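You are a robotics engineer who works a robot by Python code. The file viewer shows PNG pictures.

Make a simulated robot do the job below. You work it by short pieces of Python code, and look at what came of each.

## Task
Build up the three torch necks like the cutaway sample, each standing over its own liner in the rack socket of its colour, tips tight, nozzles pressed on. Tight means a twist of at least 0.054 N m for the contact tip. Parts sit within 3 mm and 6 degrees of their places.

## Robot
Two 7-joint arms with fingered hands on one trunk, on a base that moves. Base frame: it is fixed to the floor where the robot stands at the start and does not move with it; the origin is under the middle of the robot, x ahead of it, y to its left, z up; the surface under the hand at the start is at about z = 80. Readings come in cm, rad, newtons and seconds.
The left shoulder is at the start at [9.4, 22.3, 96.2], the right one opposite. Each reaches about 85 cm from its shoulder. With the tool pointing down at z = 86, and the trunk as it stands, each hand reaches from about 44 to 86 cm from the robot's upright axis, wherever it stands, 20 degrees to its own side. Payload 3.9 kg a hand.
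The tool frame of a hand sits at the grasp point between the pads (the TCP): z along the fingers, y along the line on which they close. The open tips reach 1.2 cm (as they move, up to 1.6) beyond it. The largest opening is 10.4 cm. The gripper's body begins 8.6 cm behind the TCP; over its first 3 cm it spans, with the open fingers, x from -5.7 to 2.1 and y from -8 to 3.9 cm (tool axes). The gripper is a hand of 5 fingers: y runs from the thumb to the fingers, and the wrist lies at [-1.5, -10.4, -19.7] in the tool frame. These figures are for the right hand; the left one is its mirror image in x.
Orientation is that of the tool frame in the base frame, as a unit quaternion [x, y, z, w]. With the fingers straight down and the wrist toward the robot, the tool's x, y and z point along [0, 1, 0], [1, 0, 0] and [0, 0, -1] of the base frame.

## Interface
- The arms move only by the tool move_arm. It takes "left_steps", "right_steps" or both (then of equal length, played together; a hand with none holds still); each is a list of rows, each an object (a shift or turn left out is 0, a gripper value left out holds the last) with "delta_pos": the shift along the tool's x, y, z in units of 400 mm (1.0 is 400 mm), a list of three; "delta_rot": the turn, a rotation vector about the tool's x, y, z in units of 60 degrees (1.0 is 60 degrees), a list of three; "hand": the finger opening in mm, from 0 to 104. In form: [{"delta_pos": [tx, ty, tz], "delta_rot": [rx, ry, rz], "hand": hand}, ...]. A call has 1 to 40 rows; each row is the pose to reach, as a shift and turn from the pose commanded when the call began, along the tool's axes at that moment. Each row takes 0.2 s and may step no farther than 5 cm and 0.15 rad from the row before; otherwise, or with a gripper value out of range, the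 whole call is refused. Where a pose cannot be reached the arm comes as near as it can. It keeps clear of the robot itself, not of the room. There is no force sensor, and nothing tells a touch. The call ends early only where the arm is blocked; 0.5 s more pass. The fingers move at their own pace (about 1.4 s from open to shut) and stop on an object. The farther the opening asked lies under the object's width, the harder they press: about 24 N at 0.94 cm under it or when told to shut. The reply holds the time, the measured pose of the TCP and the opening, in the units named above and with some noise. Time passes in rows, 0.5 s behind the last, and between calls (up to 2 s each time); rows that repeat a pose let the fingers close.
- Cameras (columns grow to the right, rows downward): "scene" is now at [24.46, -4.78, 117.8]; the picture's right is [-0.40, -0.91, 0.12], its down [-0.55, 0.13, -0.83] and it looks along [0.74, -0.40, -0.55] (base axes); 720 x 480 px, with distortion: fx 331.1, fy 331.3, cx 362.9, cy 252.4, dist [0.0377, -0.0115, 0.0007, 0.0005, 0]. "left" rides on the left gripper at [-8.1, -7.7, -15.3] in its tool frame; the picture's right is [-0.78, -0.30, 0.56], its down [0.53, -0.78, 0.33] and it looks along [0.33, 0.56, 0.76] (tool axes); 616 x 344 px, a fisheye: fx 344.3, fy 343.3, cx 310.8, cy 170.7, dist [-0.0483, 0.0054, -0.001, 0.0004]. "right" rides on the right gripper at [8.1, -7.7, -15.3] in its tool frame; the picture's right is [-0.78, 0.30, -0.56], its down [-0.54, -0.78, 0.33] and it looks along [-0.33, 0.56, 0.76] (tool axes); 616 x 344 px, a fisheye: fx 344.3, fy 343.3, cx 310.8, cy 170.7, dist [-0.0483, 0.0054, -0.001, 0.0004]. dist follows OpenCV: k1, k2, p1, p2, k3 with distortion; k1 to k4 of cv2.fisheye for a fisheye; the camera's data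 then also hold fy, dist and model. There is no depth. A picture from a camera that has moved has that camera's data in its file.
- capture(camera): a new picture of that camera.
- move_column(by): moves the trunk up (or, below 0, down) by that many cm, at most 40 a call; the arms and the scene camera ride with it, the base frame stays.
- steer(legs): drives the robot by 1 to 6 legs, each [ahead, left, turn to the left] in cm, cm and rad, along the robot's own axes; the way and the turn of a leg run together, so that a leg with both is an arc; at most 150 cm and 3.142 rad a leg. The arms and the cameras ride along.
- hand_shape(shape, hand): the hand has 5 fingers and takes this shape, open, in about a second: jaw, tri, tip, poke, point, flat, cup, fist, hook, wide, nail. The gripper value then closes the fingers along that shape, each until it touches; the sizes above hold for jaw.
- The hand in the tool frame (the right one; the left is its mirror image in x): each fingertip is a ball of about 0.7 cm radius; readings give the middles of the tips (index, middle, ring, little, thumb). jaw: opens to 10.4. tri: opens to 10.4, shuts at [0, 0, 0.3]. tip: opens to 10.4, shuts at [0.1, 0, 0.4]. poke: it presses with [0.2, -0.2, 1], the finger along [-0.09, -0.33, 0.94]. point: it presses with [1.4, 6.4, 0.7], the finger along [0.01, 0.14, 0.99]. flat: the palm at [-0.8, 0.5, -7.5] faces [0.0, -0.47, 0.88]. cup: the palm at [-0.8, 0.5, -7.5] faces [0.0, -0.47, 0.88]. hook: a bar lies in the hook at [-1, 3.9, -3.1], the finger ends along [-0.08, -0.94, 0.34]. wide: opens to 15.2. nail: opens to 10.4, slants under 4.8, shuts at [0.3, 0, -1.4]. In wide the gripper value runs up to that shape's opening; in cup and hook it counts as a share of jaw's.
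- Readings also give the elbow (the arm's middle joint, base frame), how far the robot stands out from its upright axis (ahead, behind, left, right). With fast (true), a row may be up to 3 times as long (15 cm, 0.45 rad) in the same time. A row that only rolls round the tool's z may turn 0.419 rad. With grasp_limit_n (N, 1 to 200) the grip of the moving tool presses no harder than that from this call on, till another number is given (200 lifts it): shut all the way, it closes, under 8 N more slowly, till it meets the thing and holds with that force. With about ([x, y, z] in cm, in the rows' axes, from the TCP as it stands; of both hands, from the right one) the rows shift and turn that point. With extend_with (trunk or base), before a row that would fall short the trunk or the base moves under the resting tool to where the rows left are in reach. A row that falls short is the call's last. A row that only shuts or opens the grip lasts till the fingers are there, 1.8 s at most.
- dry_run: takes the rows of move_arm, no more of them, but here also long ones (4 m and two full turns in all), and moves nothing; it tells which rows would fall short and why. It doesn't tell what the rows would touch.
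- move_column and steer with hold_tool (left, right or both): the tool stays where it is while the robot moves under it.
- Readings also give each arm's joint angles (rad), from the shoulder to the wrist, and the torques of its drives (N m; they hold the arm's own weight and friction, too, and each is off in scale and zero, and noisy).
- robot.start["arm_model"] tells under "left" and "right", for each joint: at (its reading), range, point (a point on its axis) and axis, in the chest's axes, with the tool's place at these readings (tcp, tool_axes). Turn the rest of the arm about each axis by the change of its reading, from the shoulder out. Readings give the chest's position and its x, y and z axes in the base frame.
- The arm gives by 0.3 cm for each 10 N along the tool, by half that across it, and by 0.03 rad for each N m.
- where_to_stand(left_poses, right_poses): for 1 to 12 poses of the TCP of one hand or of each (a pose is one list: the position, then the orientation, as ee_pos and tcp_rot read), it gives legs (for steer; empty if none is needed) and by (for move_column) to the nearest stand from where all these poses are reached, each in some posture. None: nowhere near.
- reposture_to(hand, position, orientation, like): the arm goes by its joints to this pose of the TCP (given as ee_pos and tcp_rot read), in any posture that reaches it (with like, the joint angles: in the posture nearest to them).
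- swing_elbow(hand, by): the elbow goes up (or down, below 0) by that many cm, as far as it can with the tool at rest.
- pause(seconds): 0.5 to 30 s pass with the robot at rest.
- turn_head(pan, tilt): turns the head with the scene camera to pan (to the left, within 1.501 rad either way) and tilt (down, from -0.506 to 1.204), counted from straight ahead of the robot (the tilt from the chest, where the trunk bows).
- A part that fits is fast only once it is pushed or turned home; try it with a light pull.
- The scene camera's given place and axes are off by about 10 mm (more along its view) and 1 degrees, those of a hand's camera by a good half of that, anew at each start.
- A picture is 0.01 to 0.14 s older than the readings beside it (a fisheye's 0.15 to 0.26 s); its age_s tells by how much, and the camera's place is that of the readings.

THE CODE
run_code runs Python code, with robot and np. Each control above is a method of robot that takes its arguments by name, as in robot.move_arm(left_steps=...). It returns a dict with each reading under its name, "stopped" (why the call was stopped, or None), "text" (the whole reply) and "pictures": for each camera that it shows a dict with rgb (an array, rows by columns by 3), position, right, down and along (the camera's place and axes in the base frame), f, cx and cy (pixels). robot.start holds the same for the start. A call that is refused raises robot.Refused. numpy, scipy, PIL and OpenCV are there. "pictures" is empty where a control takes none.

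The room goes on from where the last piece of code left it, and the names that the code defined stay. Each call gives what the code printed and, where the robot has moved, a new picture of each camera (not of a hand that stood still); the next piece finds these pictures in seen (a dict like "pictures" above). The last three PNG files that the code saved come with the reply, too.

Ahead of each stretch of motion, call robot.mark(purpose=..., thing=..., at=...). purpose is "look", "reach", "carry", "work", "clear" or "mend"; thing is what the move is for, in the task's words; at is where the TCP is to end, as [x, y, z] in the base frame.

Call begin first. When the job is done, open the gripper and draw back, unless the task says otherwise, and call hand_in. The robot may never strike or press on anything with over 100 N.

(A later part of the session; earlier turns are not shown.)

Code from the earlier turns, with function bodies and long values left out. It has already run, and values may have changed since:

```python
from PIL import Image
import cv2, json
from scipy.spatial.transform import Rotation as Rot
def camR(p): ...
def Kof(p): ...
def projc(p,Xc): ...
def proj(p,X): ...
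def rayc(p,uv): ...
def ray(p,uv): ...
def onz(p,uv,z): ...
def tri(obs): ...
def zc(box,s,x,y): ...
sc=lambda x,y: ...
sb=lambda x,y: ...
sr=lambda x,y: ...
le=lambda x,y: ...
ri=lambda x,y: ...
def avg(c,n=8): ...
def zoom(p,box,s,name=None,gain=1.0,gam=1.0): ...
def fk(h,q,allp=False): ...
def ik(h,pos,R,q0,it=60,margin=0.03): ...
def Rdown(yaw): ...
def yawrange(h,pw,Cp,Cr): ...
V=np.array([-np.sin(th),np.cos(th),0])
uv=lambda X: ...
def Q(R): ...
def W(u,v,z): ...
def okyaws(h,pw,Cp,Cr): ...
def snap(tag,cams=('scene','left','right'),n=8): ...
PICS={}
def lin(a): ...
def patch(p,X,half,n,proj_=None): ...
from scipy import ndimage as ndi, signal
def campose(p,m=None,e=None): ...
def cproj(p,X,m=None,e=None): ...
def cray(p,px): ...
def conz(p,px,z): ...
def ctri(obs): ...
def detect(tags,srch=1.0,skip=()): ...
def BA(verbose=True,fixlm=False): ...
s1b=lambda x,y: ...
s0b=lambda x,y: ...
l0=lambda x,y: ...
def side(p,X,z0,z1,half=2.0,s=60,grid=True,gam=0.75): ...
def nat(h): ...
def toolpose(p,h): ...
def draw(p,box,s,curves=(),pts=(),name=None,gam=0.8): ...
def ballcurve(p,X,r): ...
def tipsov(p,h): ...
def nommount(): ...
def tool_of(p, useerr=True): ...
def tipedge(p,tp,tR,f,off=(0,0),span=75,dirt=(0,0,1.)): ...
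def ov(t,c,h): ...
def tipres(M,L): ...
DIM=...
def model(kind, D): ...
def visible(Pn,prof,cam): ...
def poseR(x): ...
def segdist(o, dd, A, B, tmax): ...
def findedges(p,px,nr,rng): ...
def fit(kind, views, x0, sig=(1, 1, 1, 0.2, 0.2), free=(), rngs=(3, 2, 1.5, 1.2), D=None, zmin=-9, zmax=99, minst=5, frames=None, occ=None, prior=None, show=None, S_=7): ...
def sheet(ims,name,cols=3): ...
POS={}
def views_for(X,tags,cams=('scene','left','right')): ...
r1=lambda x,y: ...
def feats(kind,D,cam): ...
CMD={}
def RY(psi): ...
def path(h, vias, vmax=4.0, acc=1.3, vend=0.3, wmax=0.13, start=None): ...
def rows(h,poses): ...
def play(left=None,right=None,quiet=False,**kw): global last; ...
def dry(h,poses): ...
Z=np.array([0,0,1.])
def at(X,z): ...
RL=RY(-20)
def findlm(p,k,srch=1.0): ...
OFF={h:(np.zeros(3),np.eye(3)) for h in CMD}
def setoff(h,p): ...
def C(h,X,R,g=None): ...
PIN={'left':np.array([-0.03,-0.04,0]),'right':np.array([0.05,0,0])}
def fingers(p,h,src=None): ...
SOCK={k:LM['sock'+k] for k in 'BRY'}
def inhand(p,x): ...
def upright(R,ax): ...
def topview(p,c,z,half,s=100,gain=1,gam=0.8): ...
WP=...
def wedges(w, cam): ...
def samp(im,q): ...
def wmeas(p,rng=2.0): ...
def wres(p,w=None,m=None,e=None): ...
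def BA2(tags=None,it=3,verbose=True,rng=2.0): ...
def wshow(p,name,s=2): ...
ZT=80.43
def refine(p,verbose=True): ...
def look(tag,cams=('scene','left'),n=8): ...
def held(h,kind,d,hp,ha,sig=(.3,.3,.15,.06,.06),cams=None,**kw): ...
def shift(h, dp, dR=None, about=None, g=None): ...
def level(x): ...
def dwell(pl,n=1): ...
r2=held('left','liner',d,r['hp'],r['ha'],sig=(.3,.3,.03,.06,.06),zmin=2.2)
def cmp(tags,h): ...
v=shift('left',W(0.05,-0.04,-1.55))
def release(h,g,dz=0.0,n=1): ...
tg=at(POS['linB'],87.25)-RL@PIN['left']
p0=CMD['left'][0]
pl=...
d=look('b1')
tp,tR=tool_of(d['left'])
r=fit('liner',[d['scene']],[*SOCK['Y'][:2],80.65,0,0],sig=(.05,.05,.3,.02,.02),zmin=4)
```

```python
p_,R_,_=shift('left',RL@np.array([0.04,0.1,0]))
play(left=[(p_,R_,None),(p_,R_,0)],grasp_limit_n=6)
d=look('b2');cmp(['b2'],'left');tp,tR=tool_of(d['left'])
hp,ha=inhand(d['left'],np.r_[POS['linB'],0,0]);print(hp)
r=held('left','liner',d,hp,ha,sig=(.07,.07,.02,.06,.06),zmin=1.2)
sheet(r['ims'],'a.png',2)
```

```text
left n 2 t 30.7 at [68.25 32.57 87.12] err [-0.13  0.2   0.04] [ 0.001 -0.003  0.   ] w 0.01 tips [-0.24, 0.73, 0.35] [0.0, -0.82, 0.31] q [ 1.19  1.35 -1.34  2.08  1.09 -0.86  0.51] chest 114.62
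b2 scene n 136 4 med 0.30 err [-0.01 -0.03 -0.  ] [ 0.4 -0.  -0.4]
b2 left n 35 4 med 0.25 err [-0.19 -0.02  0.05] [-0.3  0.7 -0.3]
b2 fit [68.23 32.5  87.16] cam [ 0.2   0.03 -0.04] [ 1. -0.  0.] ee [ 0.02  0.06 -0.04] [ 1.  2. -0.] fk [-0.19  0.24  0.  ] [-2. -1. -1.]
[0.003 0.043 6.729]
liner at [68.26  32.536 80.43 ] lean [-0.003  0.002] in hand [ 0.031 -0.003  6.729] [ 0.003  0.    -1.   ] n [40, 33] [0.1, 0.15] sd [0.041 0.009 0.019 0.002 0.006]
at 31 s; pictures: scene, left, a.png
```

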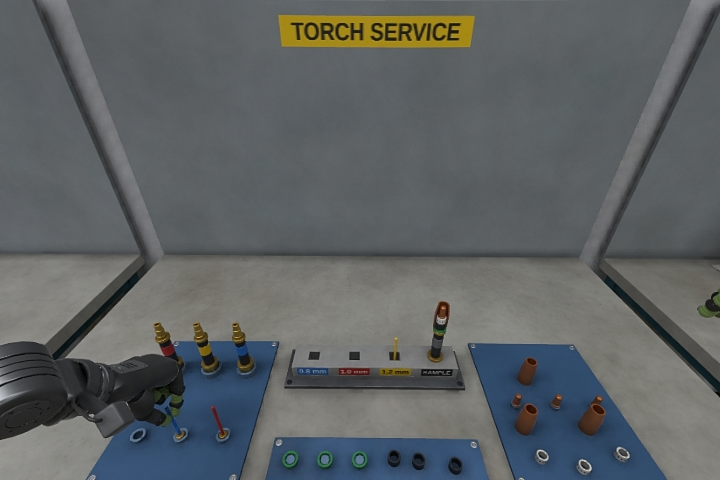

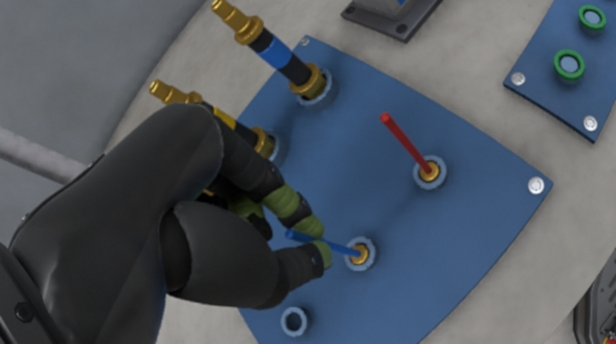

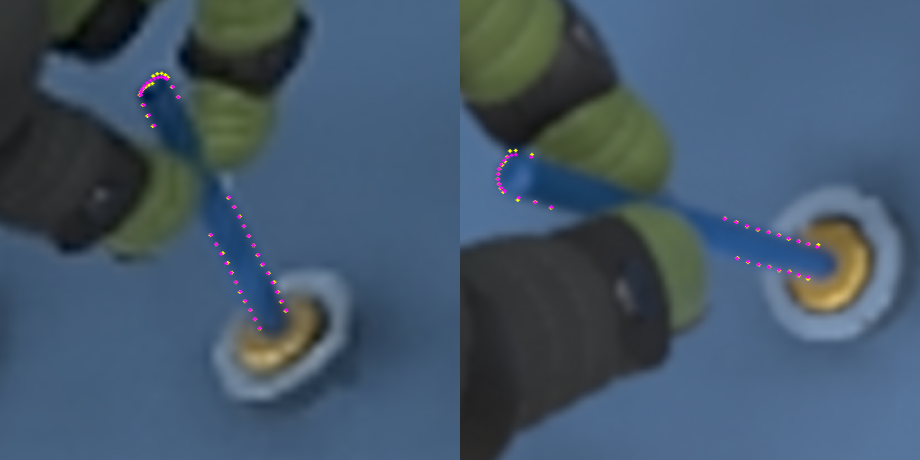

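```python
hp,ha=r['hp'],r['ha'];OFF['left']=(W(-0.11,0.18,0.12),OFF['left'][1])
robot.mark(purpose='carry',thing='blue liner to the blue socket',at=at(SOCK['B'],87.5).tolist())
Rt=upright(RL,ha);tg=at(SOCK['B'],84.8)-Rt@hp;p0,R0=CMD['left']
pl=path('left',[(p0+3*Z,R0,None),(W(69,30.5,97),R0,None),(W(75,17.5,97.5),Rt,None),C('left',tg+2.5*Z,Rt),C('left',tg,Rt)])
play(left=dwell(pl,3))
d=look('b3');cmp(['b3'],'left')
r=held('left','liner',d,hp,ha,sig=(.2,.2,.03,.06,.06));print(uv(SOCK['B']))
sheet(r['ims'],'a.png',2)
```

```text
left n 17 t 34.8 at [82.25 11.97 91.7 ] err [-0.17  0.21  0.29] [ 0.    -0.001  0.   ] w 0.01 tips [-0.06, 0.63, 0.46] [-0.13, -0.77, 0.42] q [ 1.45  0.59 -1.4   1.61  1.01 -1.14  0.72] chest 114.48
b3 scene n 133 4 med 0.25 err [ 0.01 -0.03 -0.01] [ 0.1  0.3 -0.4]
b3 left n 65 0 med 0.49 err [ 0.03 -0.17 -0.05] [-0.6 -0.7 -1.8]
b3 fit [82.42 11.83 91.53] cam [-0.06  0.19  0.05] [0. 1. 2.] ee [-0.17  0.14  0.17] [3. 2. 0.] fk [-0.29  0.24  0.17] [-2.  1. -1.]
liner at [82.252 12.079 84.741] lean [ 0.034 -0.035] in hand [ 0.172 -0.257  6.791] [-0.021  0.046 -0.999] n [43, 39] [0.24, 0.19] sd [0.019 0.006 0.026 0.001 0.002]
[82.315 11.982 84.104]
at 35 s; pictures: scene, left, a.png
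```

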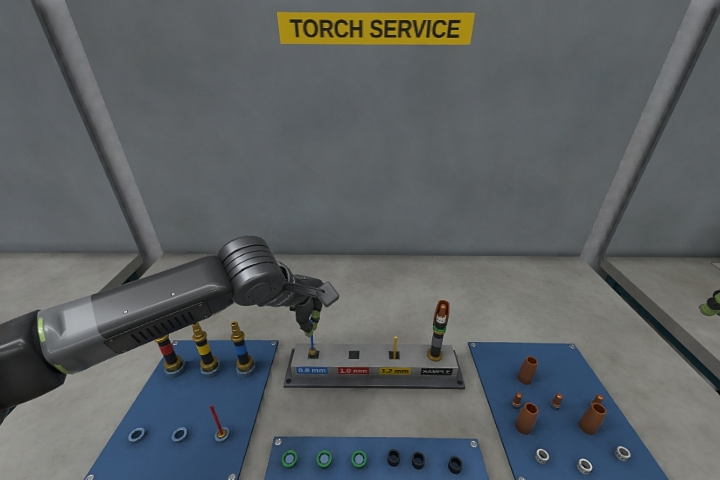

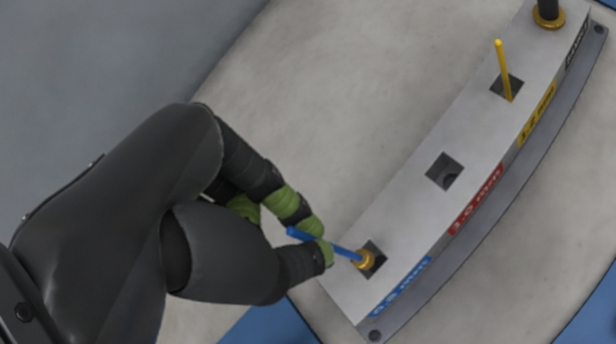

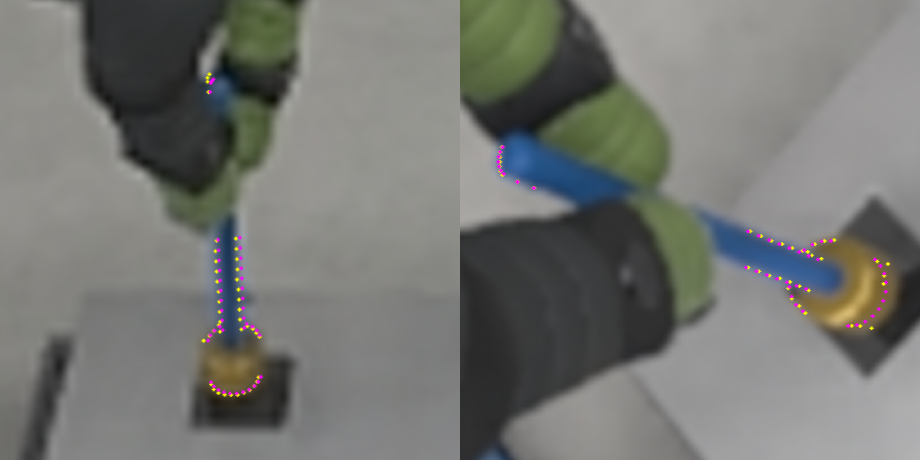

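```python
r=held('left','liner',d,r['hp']+[0,0.1,0],r['ha'],sig=(.2,.2,.05,.06,.06),rngs=(2,2,1.5))
a=r['ims']
r1_=held('left','liner',d,r['hp'],r['ha'],sig=(.2,.2,.05,.06,.06),rngs=(2,1.5),zmin=0.5)
sheet(a+[cv2.resize(zoom(d['left'],(340,235,395,290),8),(460,460))],'a.png',3)
```

```text
liner at [82.328 12.113 84.624] lean [ 0.035 -0.033] in hand [ 0.229 -0.197  6.908] [-0.019  0.046 -0.999] n [43, 36] [0.19, 0.19] sd [0.023 0.006 0.035 0.001 0.002]
liner at [82.369 12.132 84.565] lean [ 0.035 -0.033] in hand [ 0.262 -0.166  6.968] [-0.019  0.046 -0.999] n [32, 30] [0.19, 0.19] sd [0.026 0.007 0.039 0.002 0.003]
at 35 s; pictures: a.png
```

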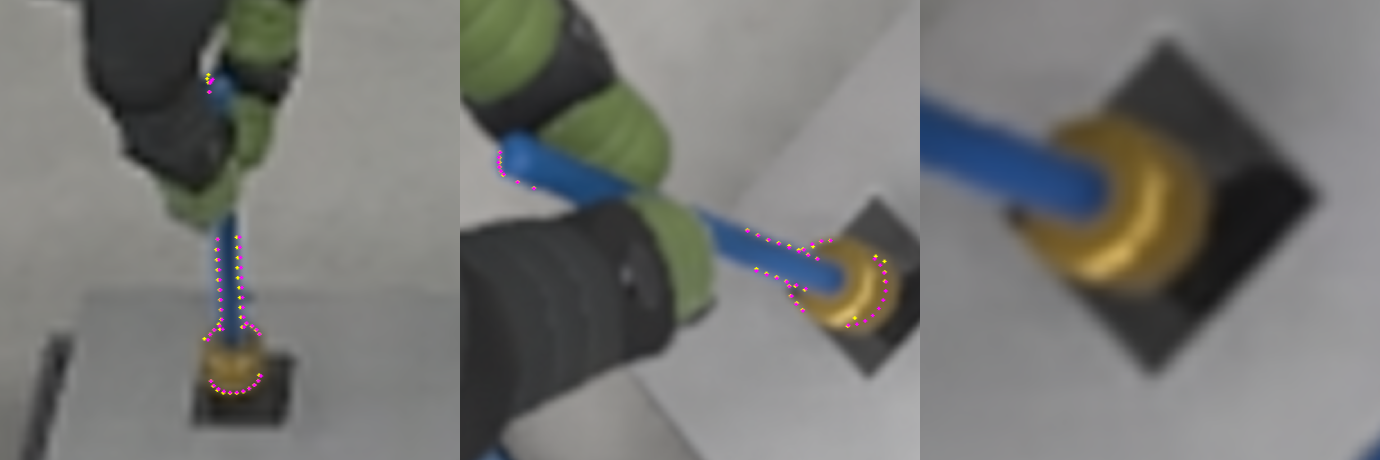

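```python
def outline(p,kind,x,D=None,col=(255,0,255)):
    D=D or DIM[kind];t,R=campose(p);Ro=poseR(x);cl=Ro.T@(t-x[:3]);Pn,T,prof=feats(kind,D,cl);ok=visible(Pn,prof,cl)
    return (cproj(p,Pn[ok]@Ro.T+x[:3]),col)
r5=held('left','liner',PICS['a5'],[0.1,-0.1,6.8],[0.004,0.033,-1],sig=(.3,.3,.03,.06,.06))
r=held('left','liner',d,[0.17,-0.25,6.75],r['ha'],sig=(.2,.2,.03,.06,.06))
box=(275,215,390,285)
Image.fromarray(np.vstack([draw(PICS['a5']['left'],box,10,pts=[outline(PICS['a5']['left'],'liner',r5['x'])]),draw(d['left'],box,10,pts=[outline(d['left'],'liner',r['x'])])])).save('a.png')
```

```text
liner at [82.465 -4.051 84.867] lean [-0.011  0.014] in hand [ 0.127 -0.126  6.785] [ 0.003  0.034 -0.999] n [37, 48] [0.18, 0.23] sd [0.014 0.006 0.022 0.001 0.002]
liner at [82.277 12.087 84.72 ] lean [ 0.032 -0.035] in hand [ 0.187 -0.237  6.812] [-0.021  0.044 -0.999] n [42, 37] [0.23, 0.19] sd [0.018 0.006 0.026 0.001 0.002]
at 35 s; pictures: a.png
```

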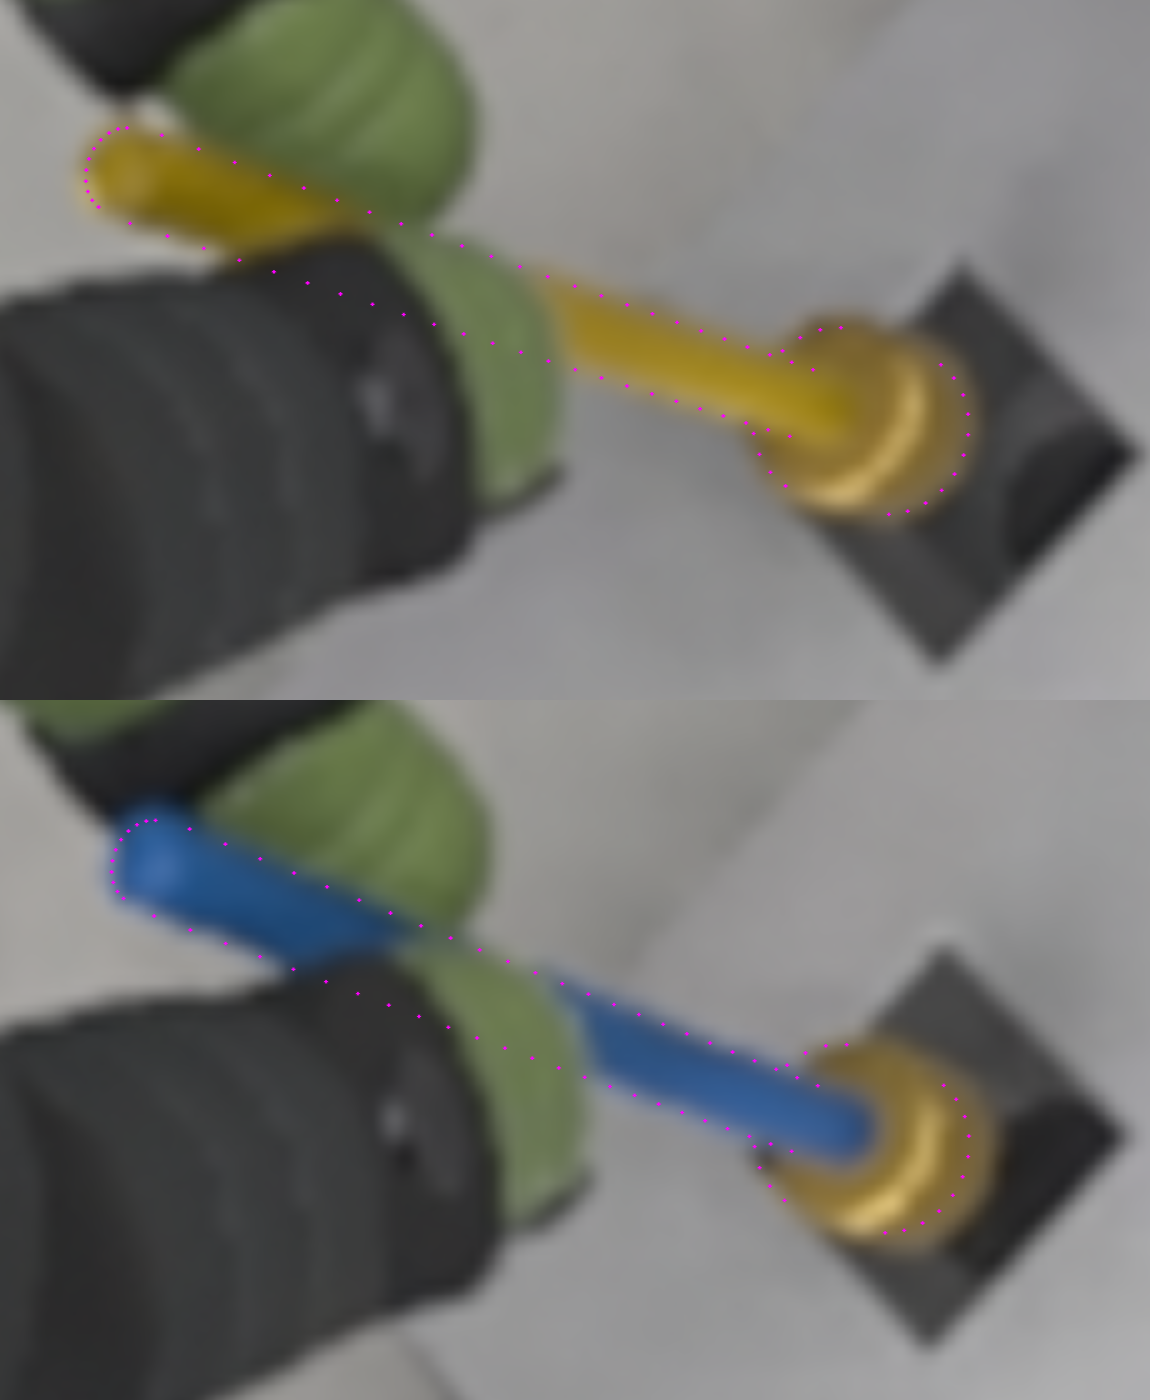

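```python
LUMW=[1.0]
def findedges(p,px,nr,rng):
    im=p['rgb'].astype(np.float32);s=np.arange(-rng-1,rng+1.01,0.1)
    tg=np.c_[-nr[:,1],nr[:,0]];v=0
    for k in(-0.6,0,0.6):
        q=(px[:,None]+nr[:,None]*s[None,:,None]+k*tg[:,None]).astype(np.float32);v=v+cv2.remap(im,q[...,0],q[...,1],cv2.INTER_CUBIC)/3
    gr=ndi.gaussian_filter1d(v,3.5,axis=1,order=1,mode='nearest')*10;m=gr.mean(2,keepdims=True)
    gm=np.sqrt((LUMW[0]*m[...,0])**2+3*((gr-m)**2).sum(2))
    pk=np.zeros_like(gm,bool);pk[:,1:-1]=(gm[:,1:-1]>gm[:,:-2])&(gm[:,1:-1]>=gm[:,2:]);pk&=abs(s)<=rng
    scv=gm*pk*np.exp(-0.5*(s/(0.7*rng))**2);i=scv.argmax(1);st=gm[np.arange(len(i)),i]*pk[np.arange(len(i)),i]
    H,Wd=im.shape[:2];st[(px[:,0]<3)|(px[:,1]<3)|(px[:,0]>Wd-4)|(px[:,1]>H-4)]=0
    return px+nr*s[i][:,None],st
_fit=fit
def fit(*a,lum=1.0,**k):
    LUMW[0]=lum
    try: return _fit(*a,**k)
    finally: LUMW[0]=1.0
r=held('left','liner',d,[0.07,-0.34,6.75],r['ha'],sig=(.2,.2,.03,.06,.06),lum=0.2,rngs=(3,2,2))
r5=held('left','liner',PICS['a5'],[0.1,-0.1,6.8],[0.004,0.033,-1],sig=(.3,.3,.03,.06,.06),lum=0.2)
Image.fromarray(np.vstack([draw(PICS['a5']['left'],box,10,pts=[outline(PICS['a5']['left'],'liner',r5['x'])]),draw(d['left'],box,10,pts=[outline(d['left'],'liner',r['x'])])])).save('a.png')
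```

```text
liner at [82.133 12.018 84.774] lean [ 0.046 -0.029] in hand [ 0.074 -0.348  6.758] [-0.011  0.055 -0.998] n [42, 41] [0.41, 0.19] sd [0.017 0.006 0.026 0.001 0.002]
liner at [82.48  -4.048 84.856] lean [-0.012  0.014] in hand [ 0.135 -0.113  6.797] [ 0.002  0.033 -0.999] n [37, 48] [0.41, 0.21] sd [0.014 0.006 0.024 0.001 0.002]
at 35 s; pictures: a.png
```

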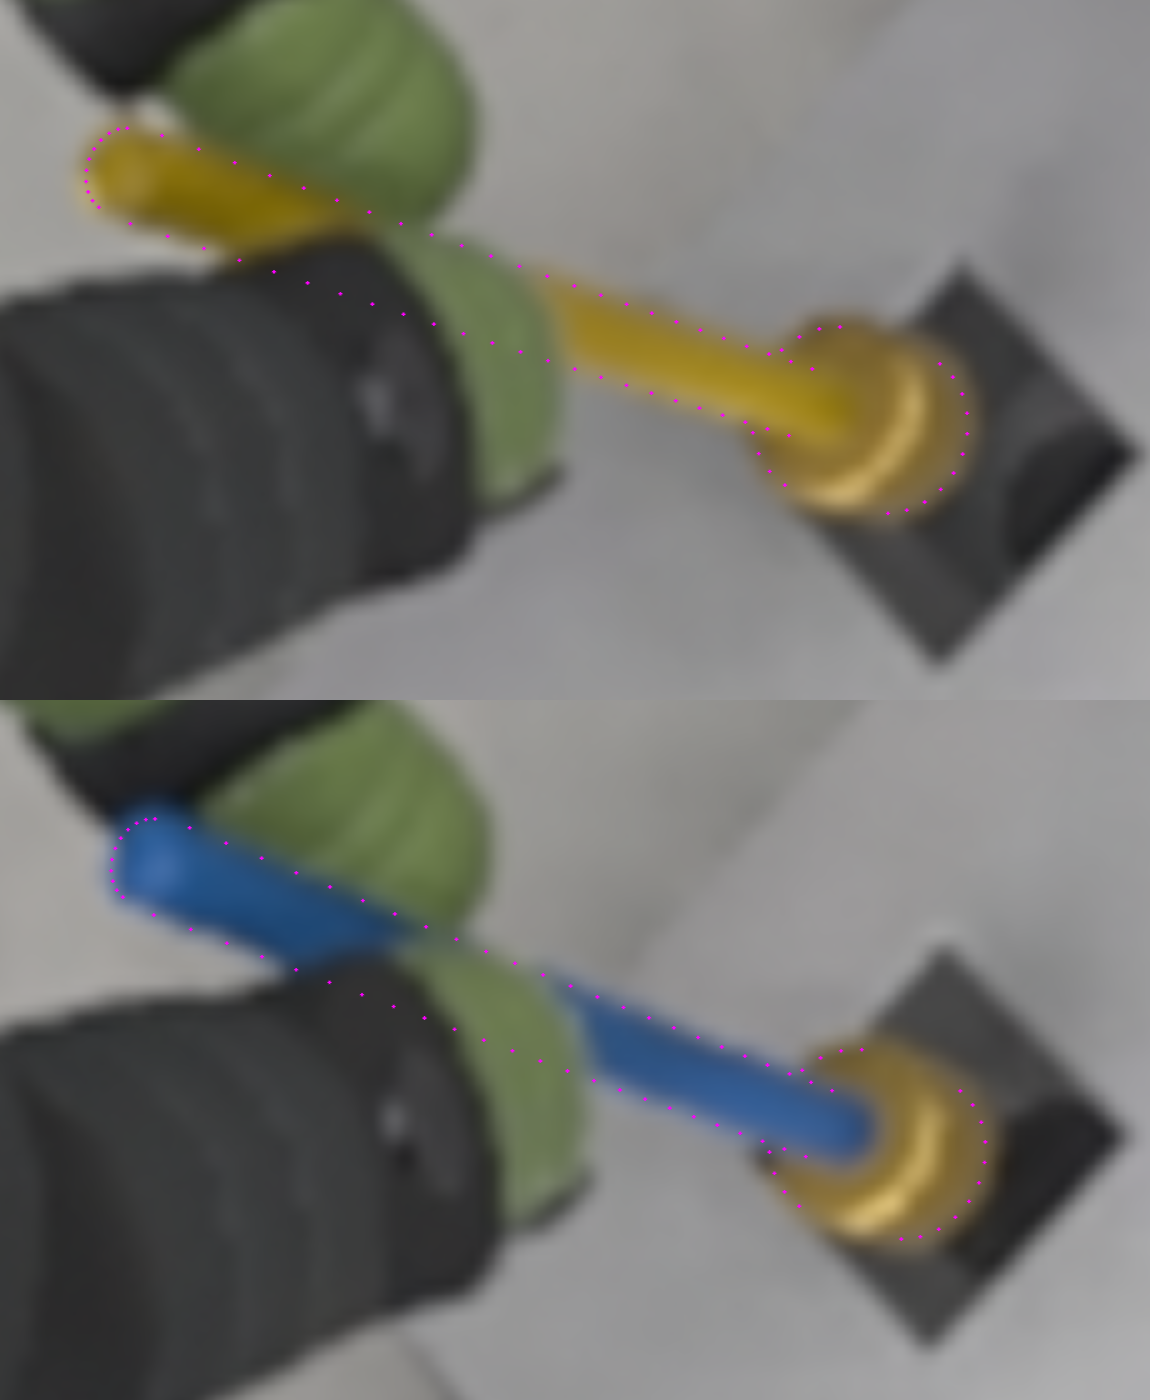

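```python
x=r['x'];v=shift('left',at(SOCK['B'],82.3)-x[:3],level(x),x[:3]);v0=(v[0]+1.5*Z,v[1],None)
play(left=dwell(path('left',[v0,v],vmax=1.0),3))
d=look('b4');cmp(['b4'],'left');tp,tR=tool_of(d['left']);print('foot by hand',uv(tp+tR@r['hp']),uv(tR@r['ha']),uv(SOCK['B']))
r2=held('left','liner',d,r['hp'],r['ha'],sig=(.1,.1,.03,.02,.02),zmin=0.5,lum=0.2,rngs=(2,2,1.5),cams=['left'])
draw(d['left'],box,10,pts=[outline(d['left'],'liner',r2['x'])],name='a.png');
```

```text
left n 6 t 36.1 at [82.18 12.19 88.95] err [-0.11  0.28  0.  ] [-0.    -0.001  0.   ] w 0.01 tips [-0.06, 0.63, 0.46] [0.01, -0.81, 0.33] q [ 1.38  0.62 -1.41  1.65  0.92 -1.05  0.77] chest 114.48
b4 scene n 128 4 med 0.26 err [-0.01 -0.02 -0.01] [ 0.   0.3 -0.3]
b4 left n 77 0 med 0.53 err [-0.01  0.06  0.1 ] [-0.4 -1.3 -0.3]
b4 fit [82.21 12.15 89.05] cam [-0.02 -0.06 -0.12] [-0.  1.  0.] ee [-0.03  0.04 -0.1 ] [ 1.  1. -1.] fk [-0.18  0.16  0.09] [-3. -0. -1.]
foot by hand [82.224 12.152 82.282] [ 0.001 -0.002  1.   ] [82.315 11.982 84.104]
liner at [82.234 12.291 82.29 ] lean [ 0.008 -0.019] in hand [ 0.208 -0.385  6.746] [-0.025  0.067 -0.997] n [31] [0.14] sd [0.029 0.007 0.029 0.002 0.004]
at 36 s; pictures: scene, left, a.png
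```

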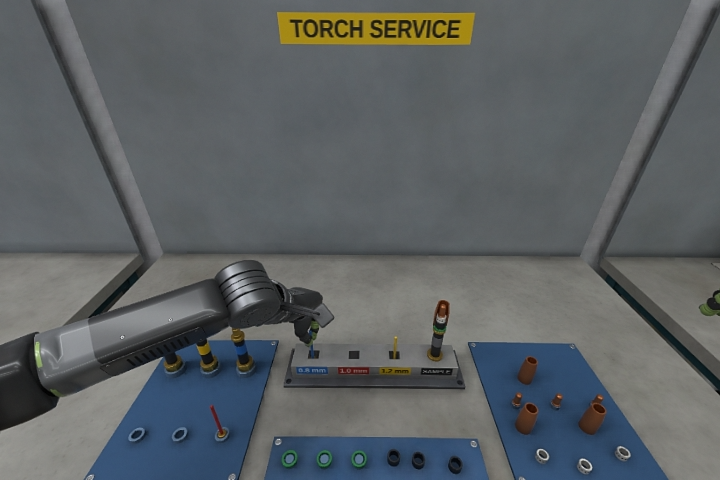

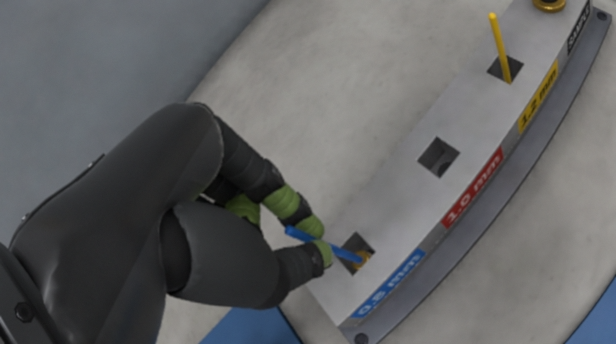

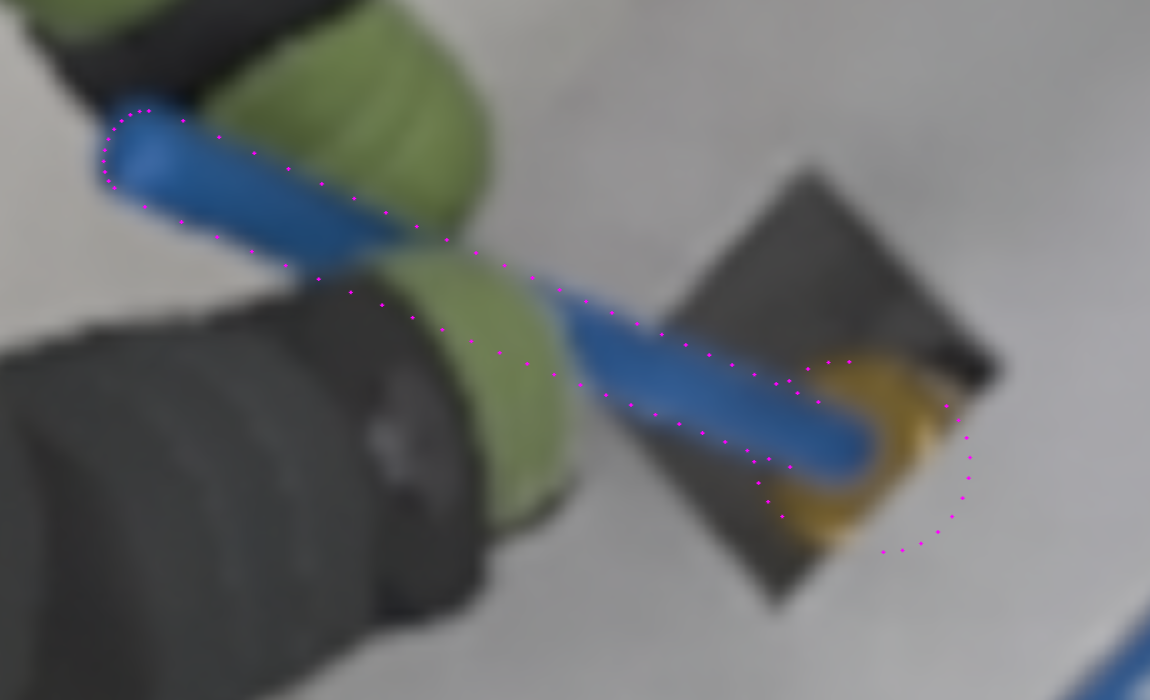

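```python
ims=[]
for t,x0,zm in(('b3',r['x'],0.0),('b4',r2['x'],2.5)):
    p=PICS[t]['scene'];oc=fingers(PICS[t]['left'],'left')
    for dv in(0,-0.15):
        x1=x0.copy();x1[:3]+=dv*V
        q=fit('liner',[p],x1,sig=(.15,.15,.01,.001,.001),zmin=zm,zmax=5,occ=[oc],rngs=(1.5,1.2));print(t,uv(q['x'][:3]),uv(x0[:3]),q['n'],q['med'])
    c=cproj(p,SOCK['B'])[0];ims.append(draw(p,(c[0]-15,c[1]-30,c[0]+15,c[1]+10),22,pts=[outline(p,'liner',x0),(cproj(p,wedges(WP,p['position'])[0]),(0,255,255))]))
Image.fromarray(np.hstack(ims)).save('a.png')
Image.fromarray(np.vstack([wshow(PICS['b3']['left'],None),wshow(PICS['b4']['left'],None)])).save('b.png')
```

```text
b3 [82.188 12.119 84.774] [82.133 12.018 84.774] [38] [0.09]
b3 [82.182 12.115 84.774] [82.133 12.018 84.774] [38] [0.05]
b4 [82.231 12.282 82.29 ] [82.234 12.291 82.29 ] [11] [0.01]
b4 [82.201 12.276 82.29 ] [82.234 12.291 82.29 ] [11] [0.05]
at 36 s; pictures: a.png, b.png
```

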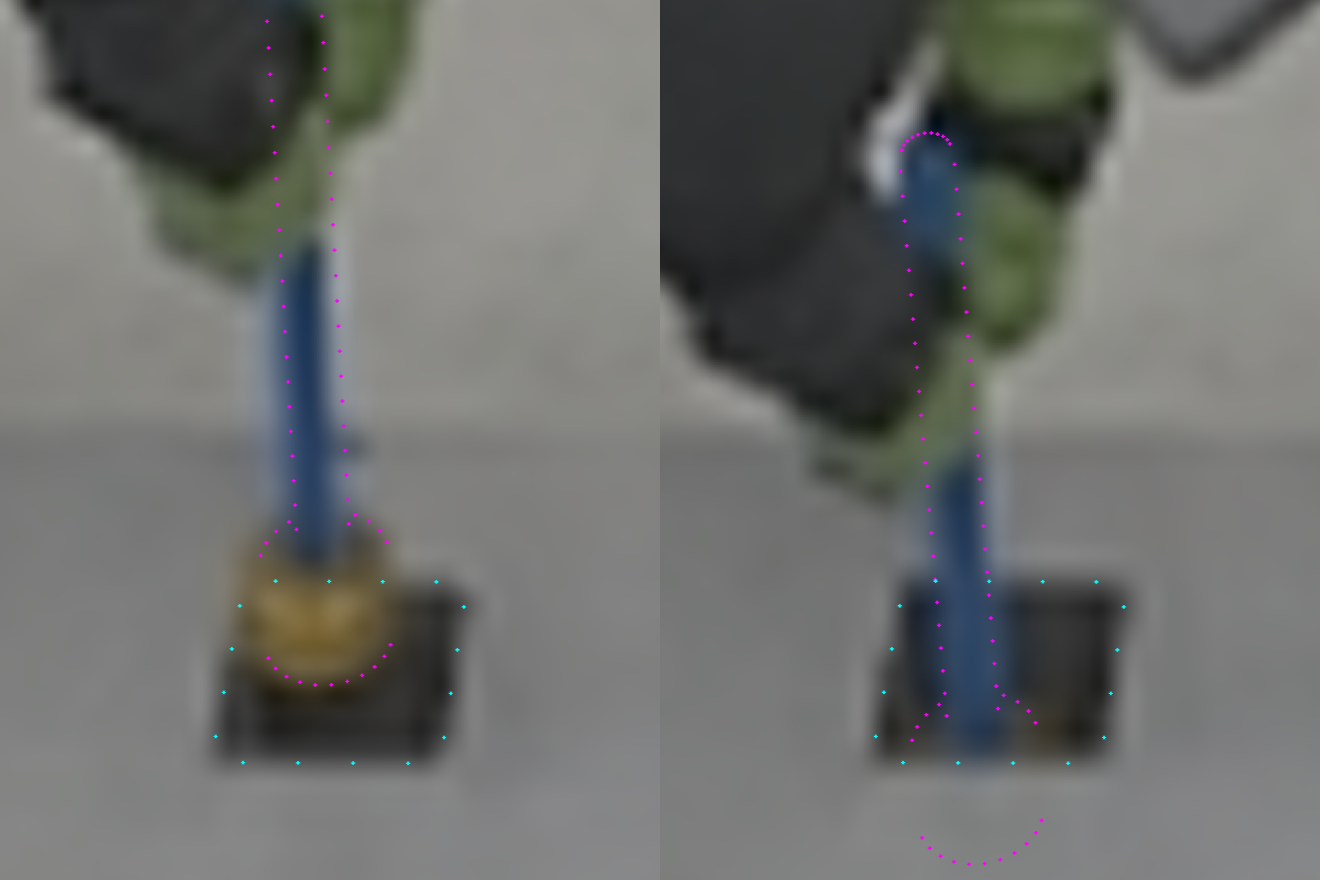

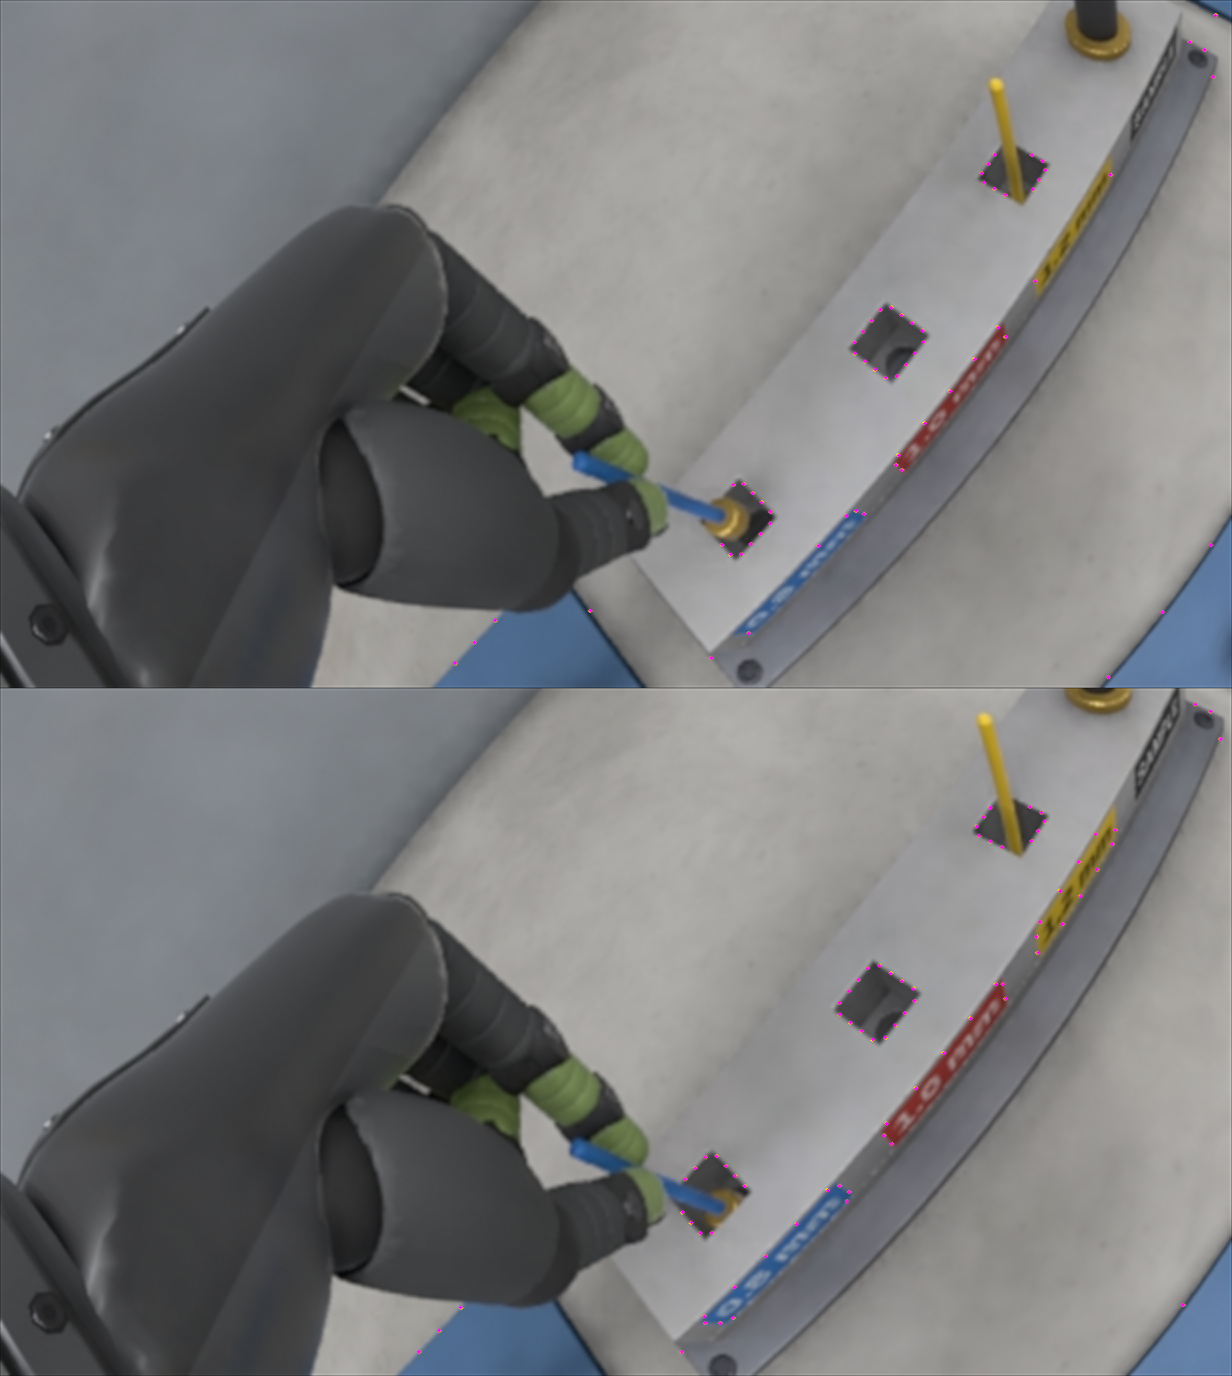

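```python
v=shift('left',W(0.12,-0.27,-0.2))
play(left=[v])
res=[]
for i in range(3):
    if i: last=robot.pause(seconds=0.5)
    d=look('b5%d'%i);cmp(['b5%d'%i],'left');tp,tR=tool_of(d['left']);print('foot by hand',uv(tp+tR@np.array([0.13,-0.41,6.75])))
    q=fit('liner',[d['scene']],np.r_[at(SOCK['B'],82.1),r2['x'][3:]],sig=(.15,.15,.01,.001,.001),zmin=2.5,zmax=5,occ=[fingers(d['left'],'left')],rngs=(1.5,1.2));print('scene',uv(q['x'][:3]))
Image.fromarray(np.vstack([zoom(PICS[t]['left'],box,7) for t in('b4','b52')])).save('a.png')
```

```text
left n 1 t 36.7 at [82.35 11.77 88.8 ] err [-0.06  0.13  0.05] [-0.    -0.001  0.   ] w 0.01 tips [-0.06, 0.63, 0.46] [0.01, -0.81, 0.33] q [ 1.38  0.61 -1.41  1.64  0.91 -1.05  0.77] chest 114.48
b50 scene n 130 4 med 0.26 err [-0.01 -0.01 -0.01] [-0.   0.3 -0.3]
b50 left n 80 0 med 0.71 err [ 0.05 -0.   -0.08] [-0.1 -0.4 -1.9]
b50 fit [82.27 11.91 88.93] cam [-0.06  0.02  0.08] [-0.  0.  2.] ee [ 0.08 -0.14 -0.13] [ 0.  1. -0.] fk [-0.1   0.08  0.03] [-1.  1. -1.]
foot by hand [82.25  11.99  82.165]
scene [82.313 11.927 82.1  ]
b51 scene n 128 4 med 0.28 err [-0.01 -0.01 -0.01] [ 0.   0.3 -0.3]
b51 left n 76 0 med 0.59 err [ 0.1  -0.09 -0.13] [-0.7 -0.8 -1.7]
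b51 fit [82.33 11.84 88.89] cam [-0.13  0.12  0.12] [0. 1. 2.] ee [ 0.03 -0.04 -0.09] [ 1.  2. -1.] fk [-0.16  0.16  0.07] [-2.  2. -1.]
foot by hand [82.309 11.914 82.124]
scene [82.308 11.939 82.1  ]
b52 scene n 129 4 med 0.28 err [-0.01 -0.02 -0.01] [ 0.   0.4 -0.3]
b52 left n 74 0 med 0.75 err [ 0.09 -0.09 -0.13] [-0.8 -0.6 -1.9]
b52 fit [82.33 11.84 88.89] cam [-0.11  0.12  0.12] [1. 1. 2.] ee [ 0.02 -0.04 -0.09] [ 1.  2. -1.] fk [-0.16  0.16  0.07] [-1.  2. -1.]
foot by hand [82.308 11.915 82.126]
scene [82.306 11.944 82.1  ]
at 38 s; pictures: scene, left, a.png
```

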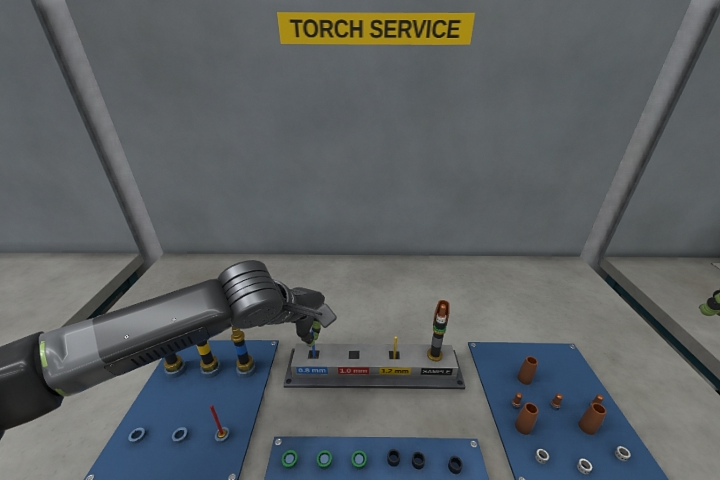

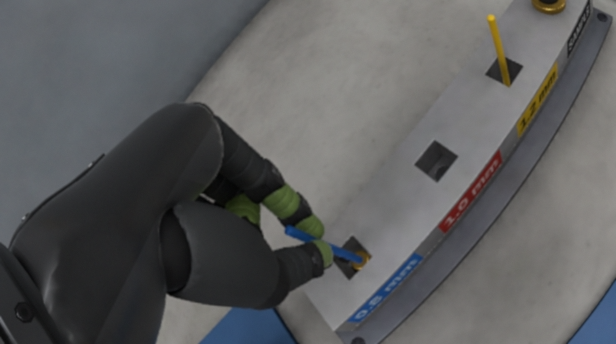

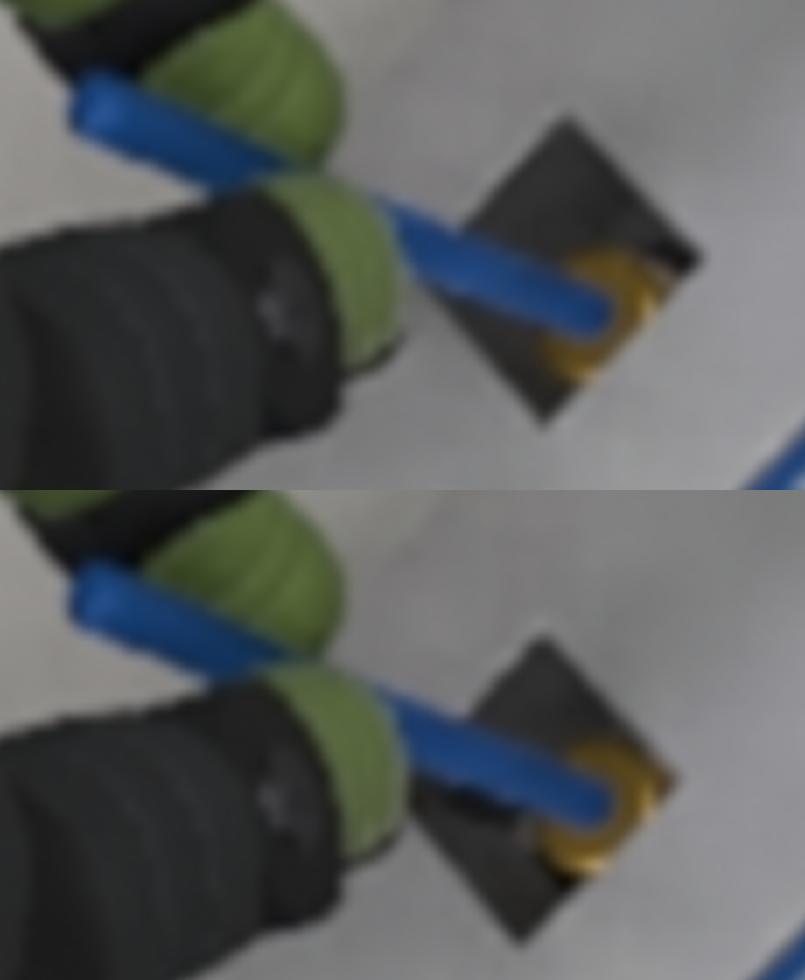

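```python
v=shift('left',W(0.0,0.05,-1.38))
play(left=dwell(path('left',[v],vmax=0.6),2))
d=look('b6');cmp(['b6'],'left');tp,tR=tool_of(d['left']);print('foot by hand',uv(tp+tR@np.array([0.13,-0.41,6.75])))
Image.fromarray(np.vstack([zoom(PICS[t]['left'],box,7) for t in('b52','b6')])).save('a.png')
```

```text
left n 5 t 38.8 at [82.34 11.79 88.09] err [-0.07  0.1   0.72] [-0.003 -0.004 -0.002] w 0.01 tips [-0.04, 0.78, 0.49] [0.0, -0.71, 0.24] q [ 1.36  0.61 -1.41  1.63  0.89 -1.04  0.78] chest 114.47
b6 scene n 125 4 med 0.26 err [-0.01 -0.02 -0.  ] [ 0.1  0.3 -0.2]
b6 left n 75 0 med 0.52 err [-0.01 -0.07  0.04] [-1.   0.  -0.4]
b6 fit [82.35 11.83 88.08] cam [ 0.    0.09 -0.04] [1. 0. 0.] ee [-0.01 -0.04  0.01] [-0.  4. -2.] fk [-0.23  0.08  0.12] [-1.  0. -1.]
foot by hand [82.366 11.895 81.318]
at 39 s; pictures: scene, left, a.png
```

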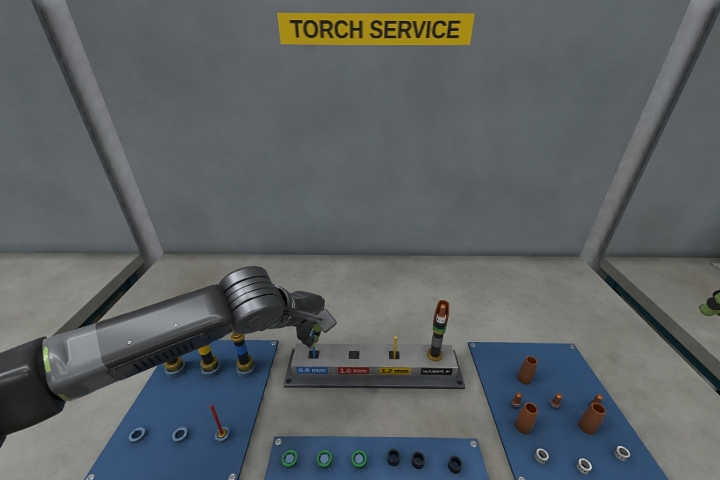

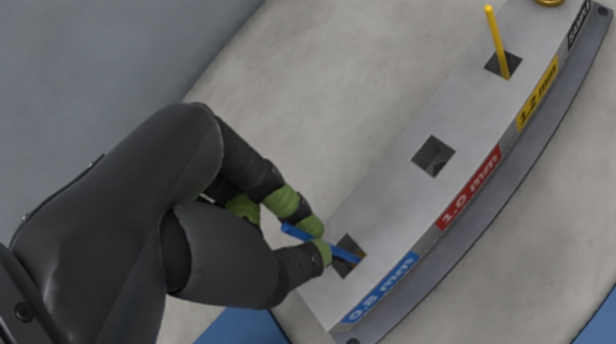

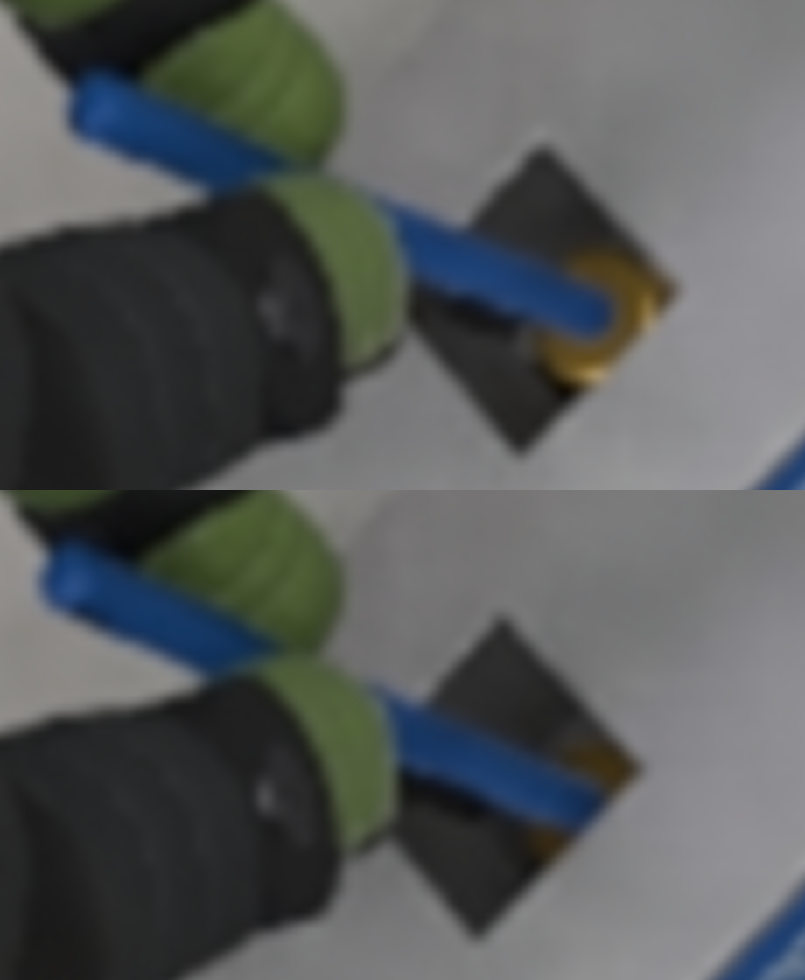

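```python
robot.mark(purpose='mend',thing='blue liner into the pocket of its socket',at=at(SOCK['B'],87.2).tolist())
v=shift('left',W(-0.04,0.08,1.0))
play(left=dwell(path('left',[v],vmax=0.8),2))
d=look('b7');cmp(['b7'],'left')
r=held('left','liner',d,[0.13,-0.41,6.45],[-0.018,0.06,-1],sig=(.15,.15,.15,.02,.02),zmin=0.5,lum=0.2,rngs=(2,2,1.5),cams=['left'])
q=fit('liner',[d['scene']],r['x'],sig=(.15,.15,.01,.001,.001),zmin=2.5,zmax=5,occ=[fingers(d['left'],'left')],rngs=(1.5,1.2));print('scene',uv(q['x'][:3]),uv(SOCK['B']))
def circ(p,c,r_,z,n=40): a=np.linspace(0,2*np.pi,n);return cproj(p,np.c_[c[0]+r_*np.cos(a),c[1]+r_*np.sin(a),z+0*a])
p=d['left'];a=draw(p,box,10,pts=[outline(p,'liner',r['x']),(circ(p,SOCK['B'],0.7,81.7),(0,255,255))],gam=0.6)
c=cproj(p,at(SOCK['R'],83))[0];bb=(c[0]-28.75,c[1]-20,c[0]+28.75,c[1]+20)
b=draw(p,bb,20,pts=[(circ(p,SOCK['R'],0.7,81.7),(0,255,255))],gam=0.5)
Image.fromarray(a).save('a.png');Image.fromarray(b).save('b.png')
```

```text
left n 4 t 39.7 at [82.21 11.97 88.54] err [-0.15  0.19  0.17] [-0.003 -0.002  0.   ] w 0.01 tips [-0.05, 0.72, 0.5] [0.0, -0.71, 0.24] q [ 1.37  0.62 -1.4   1.64  0.9  -1.05  0.77] chest 114.43
b7 scene n 126 4 med 0.29 err [-0.   -0.02 -0.01] [ 0.   0.3 -0.2]
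b7 left n 75 0 med 0.60 err [ 0.1  -0.06 -0.17] [-0.9 -0.5  0.5]
b7 fit [82.25 11.92 88.45] cam [-0.11  0.07  0.17] [ 1.  1. -1.] ee [-0.03  0.04  0.09] [-2.  1. -1.] fk [-0.25  0.13  0.14] [-2. -0. -3.]
liner at [82.078 12.09  82.007] lean [ 0.019 -0.034] in hand [ 0.163 -0.558  6.417] [-0.035  0.082 -0.996] n [38] [0.16] sd [0.07  0.007 0.114 0.001 0.006]
scene [82.065 12.103 82.007] [82.315 11.982 84.104]
at 40 s; pictures: scene, left, a.png, b.png
```

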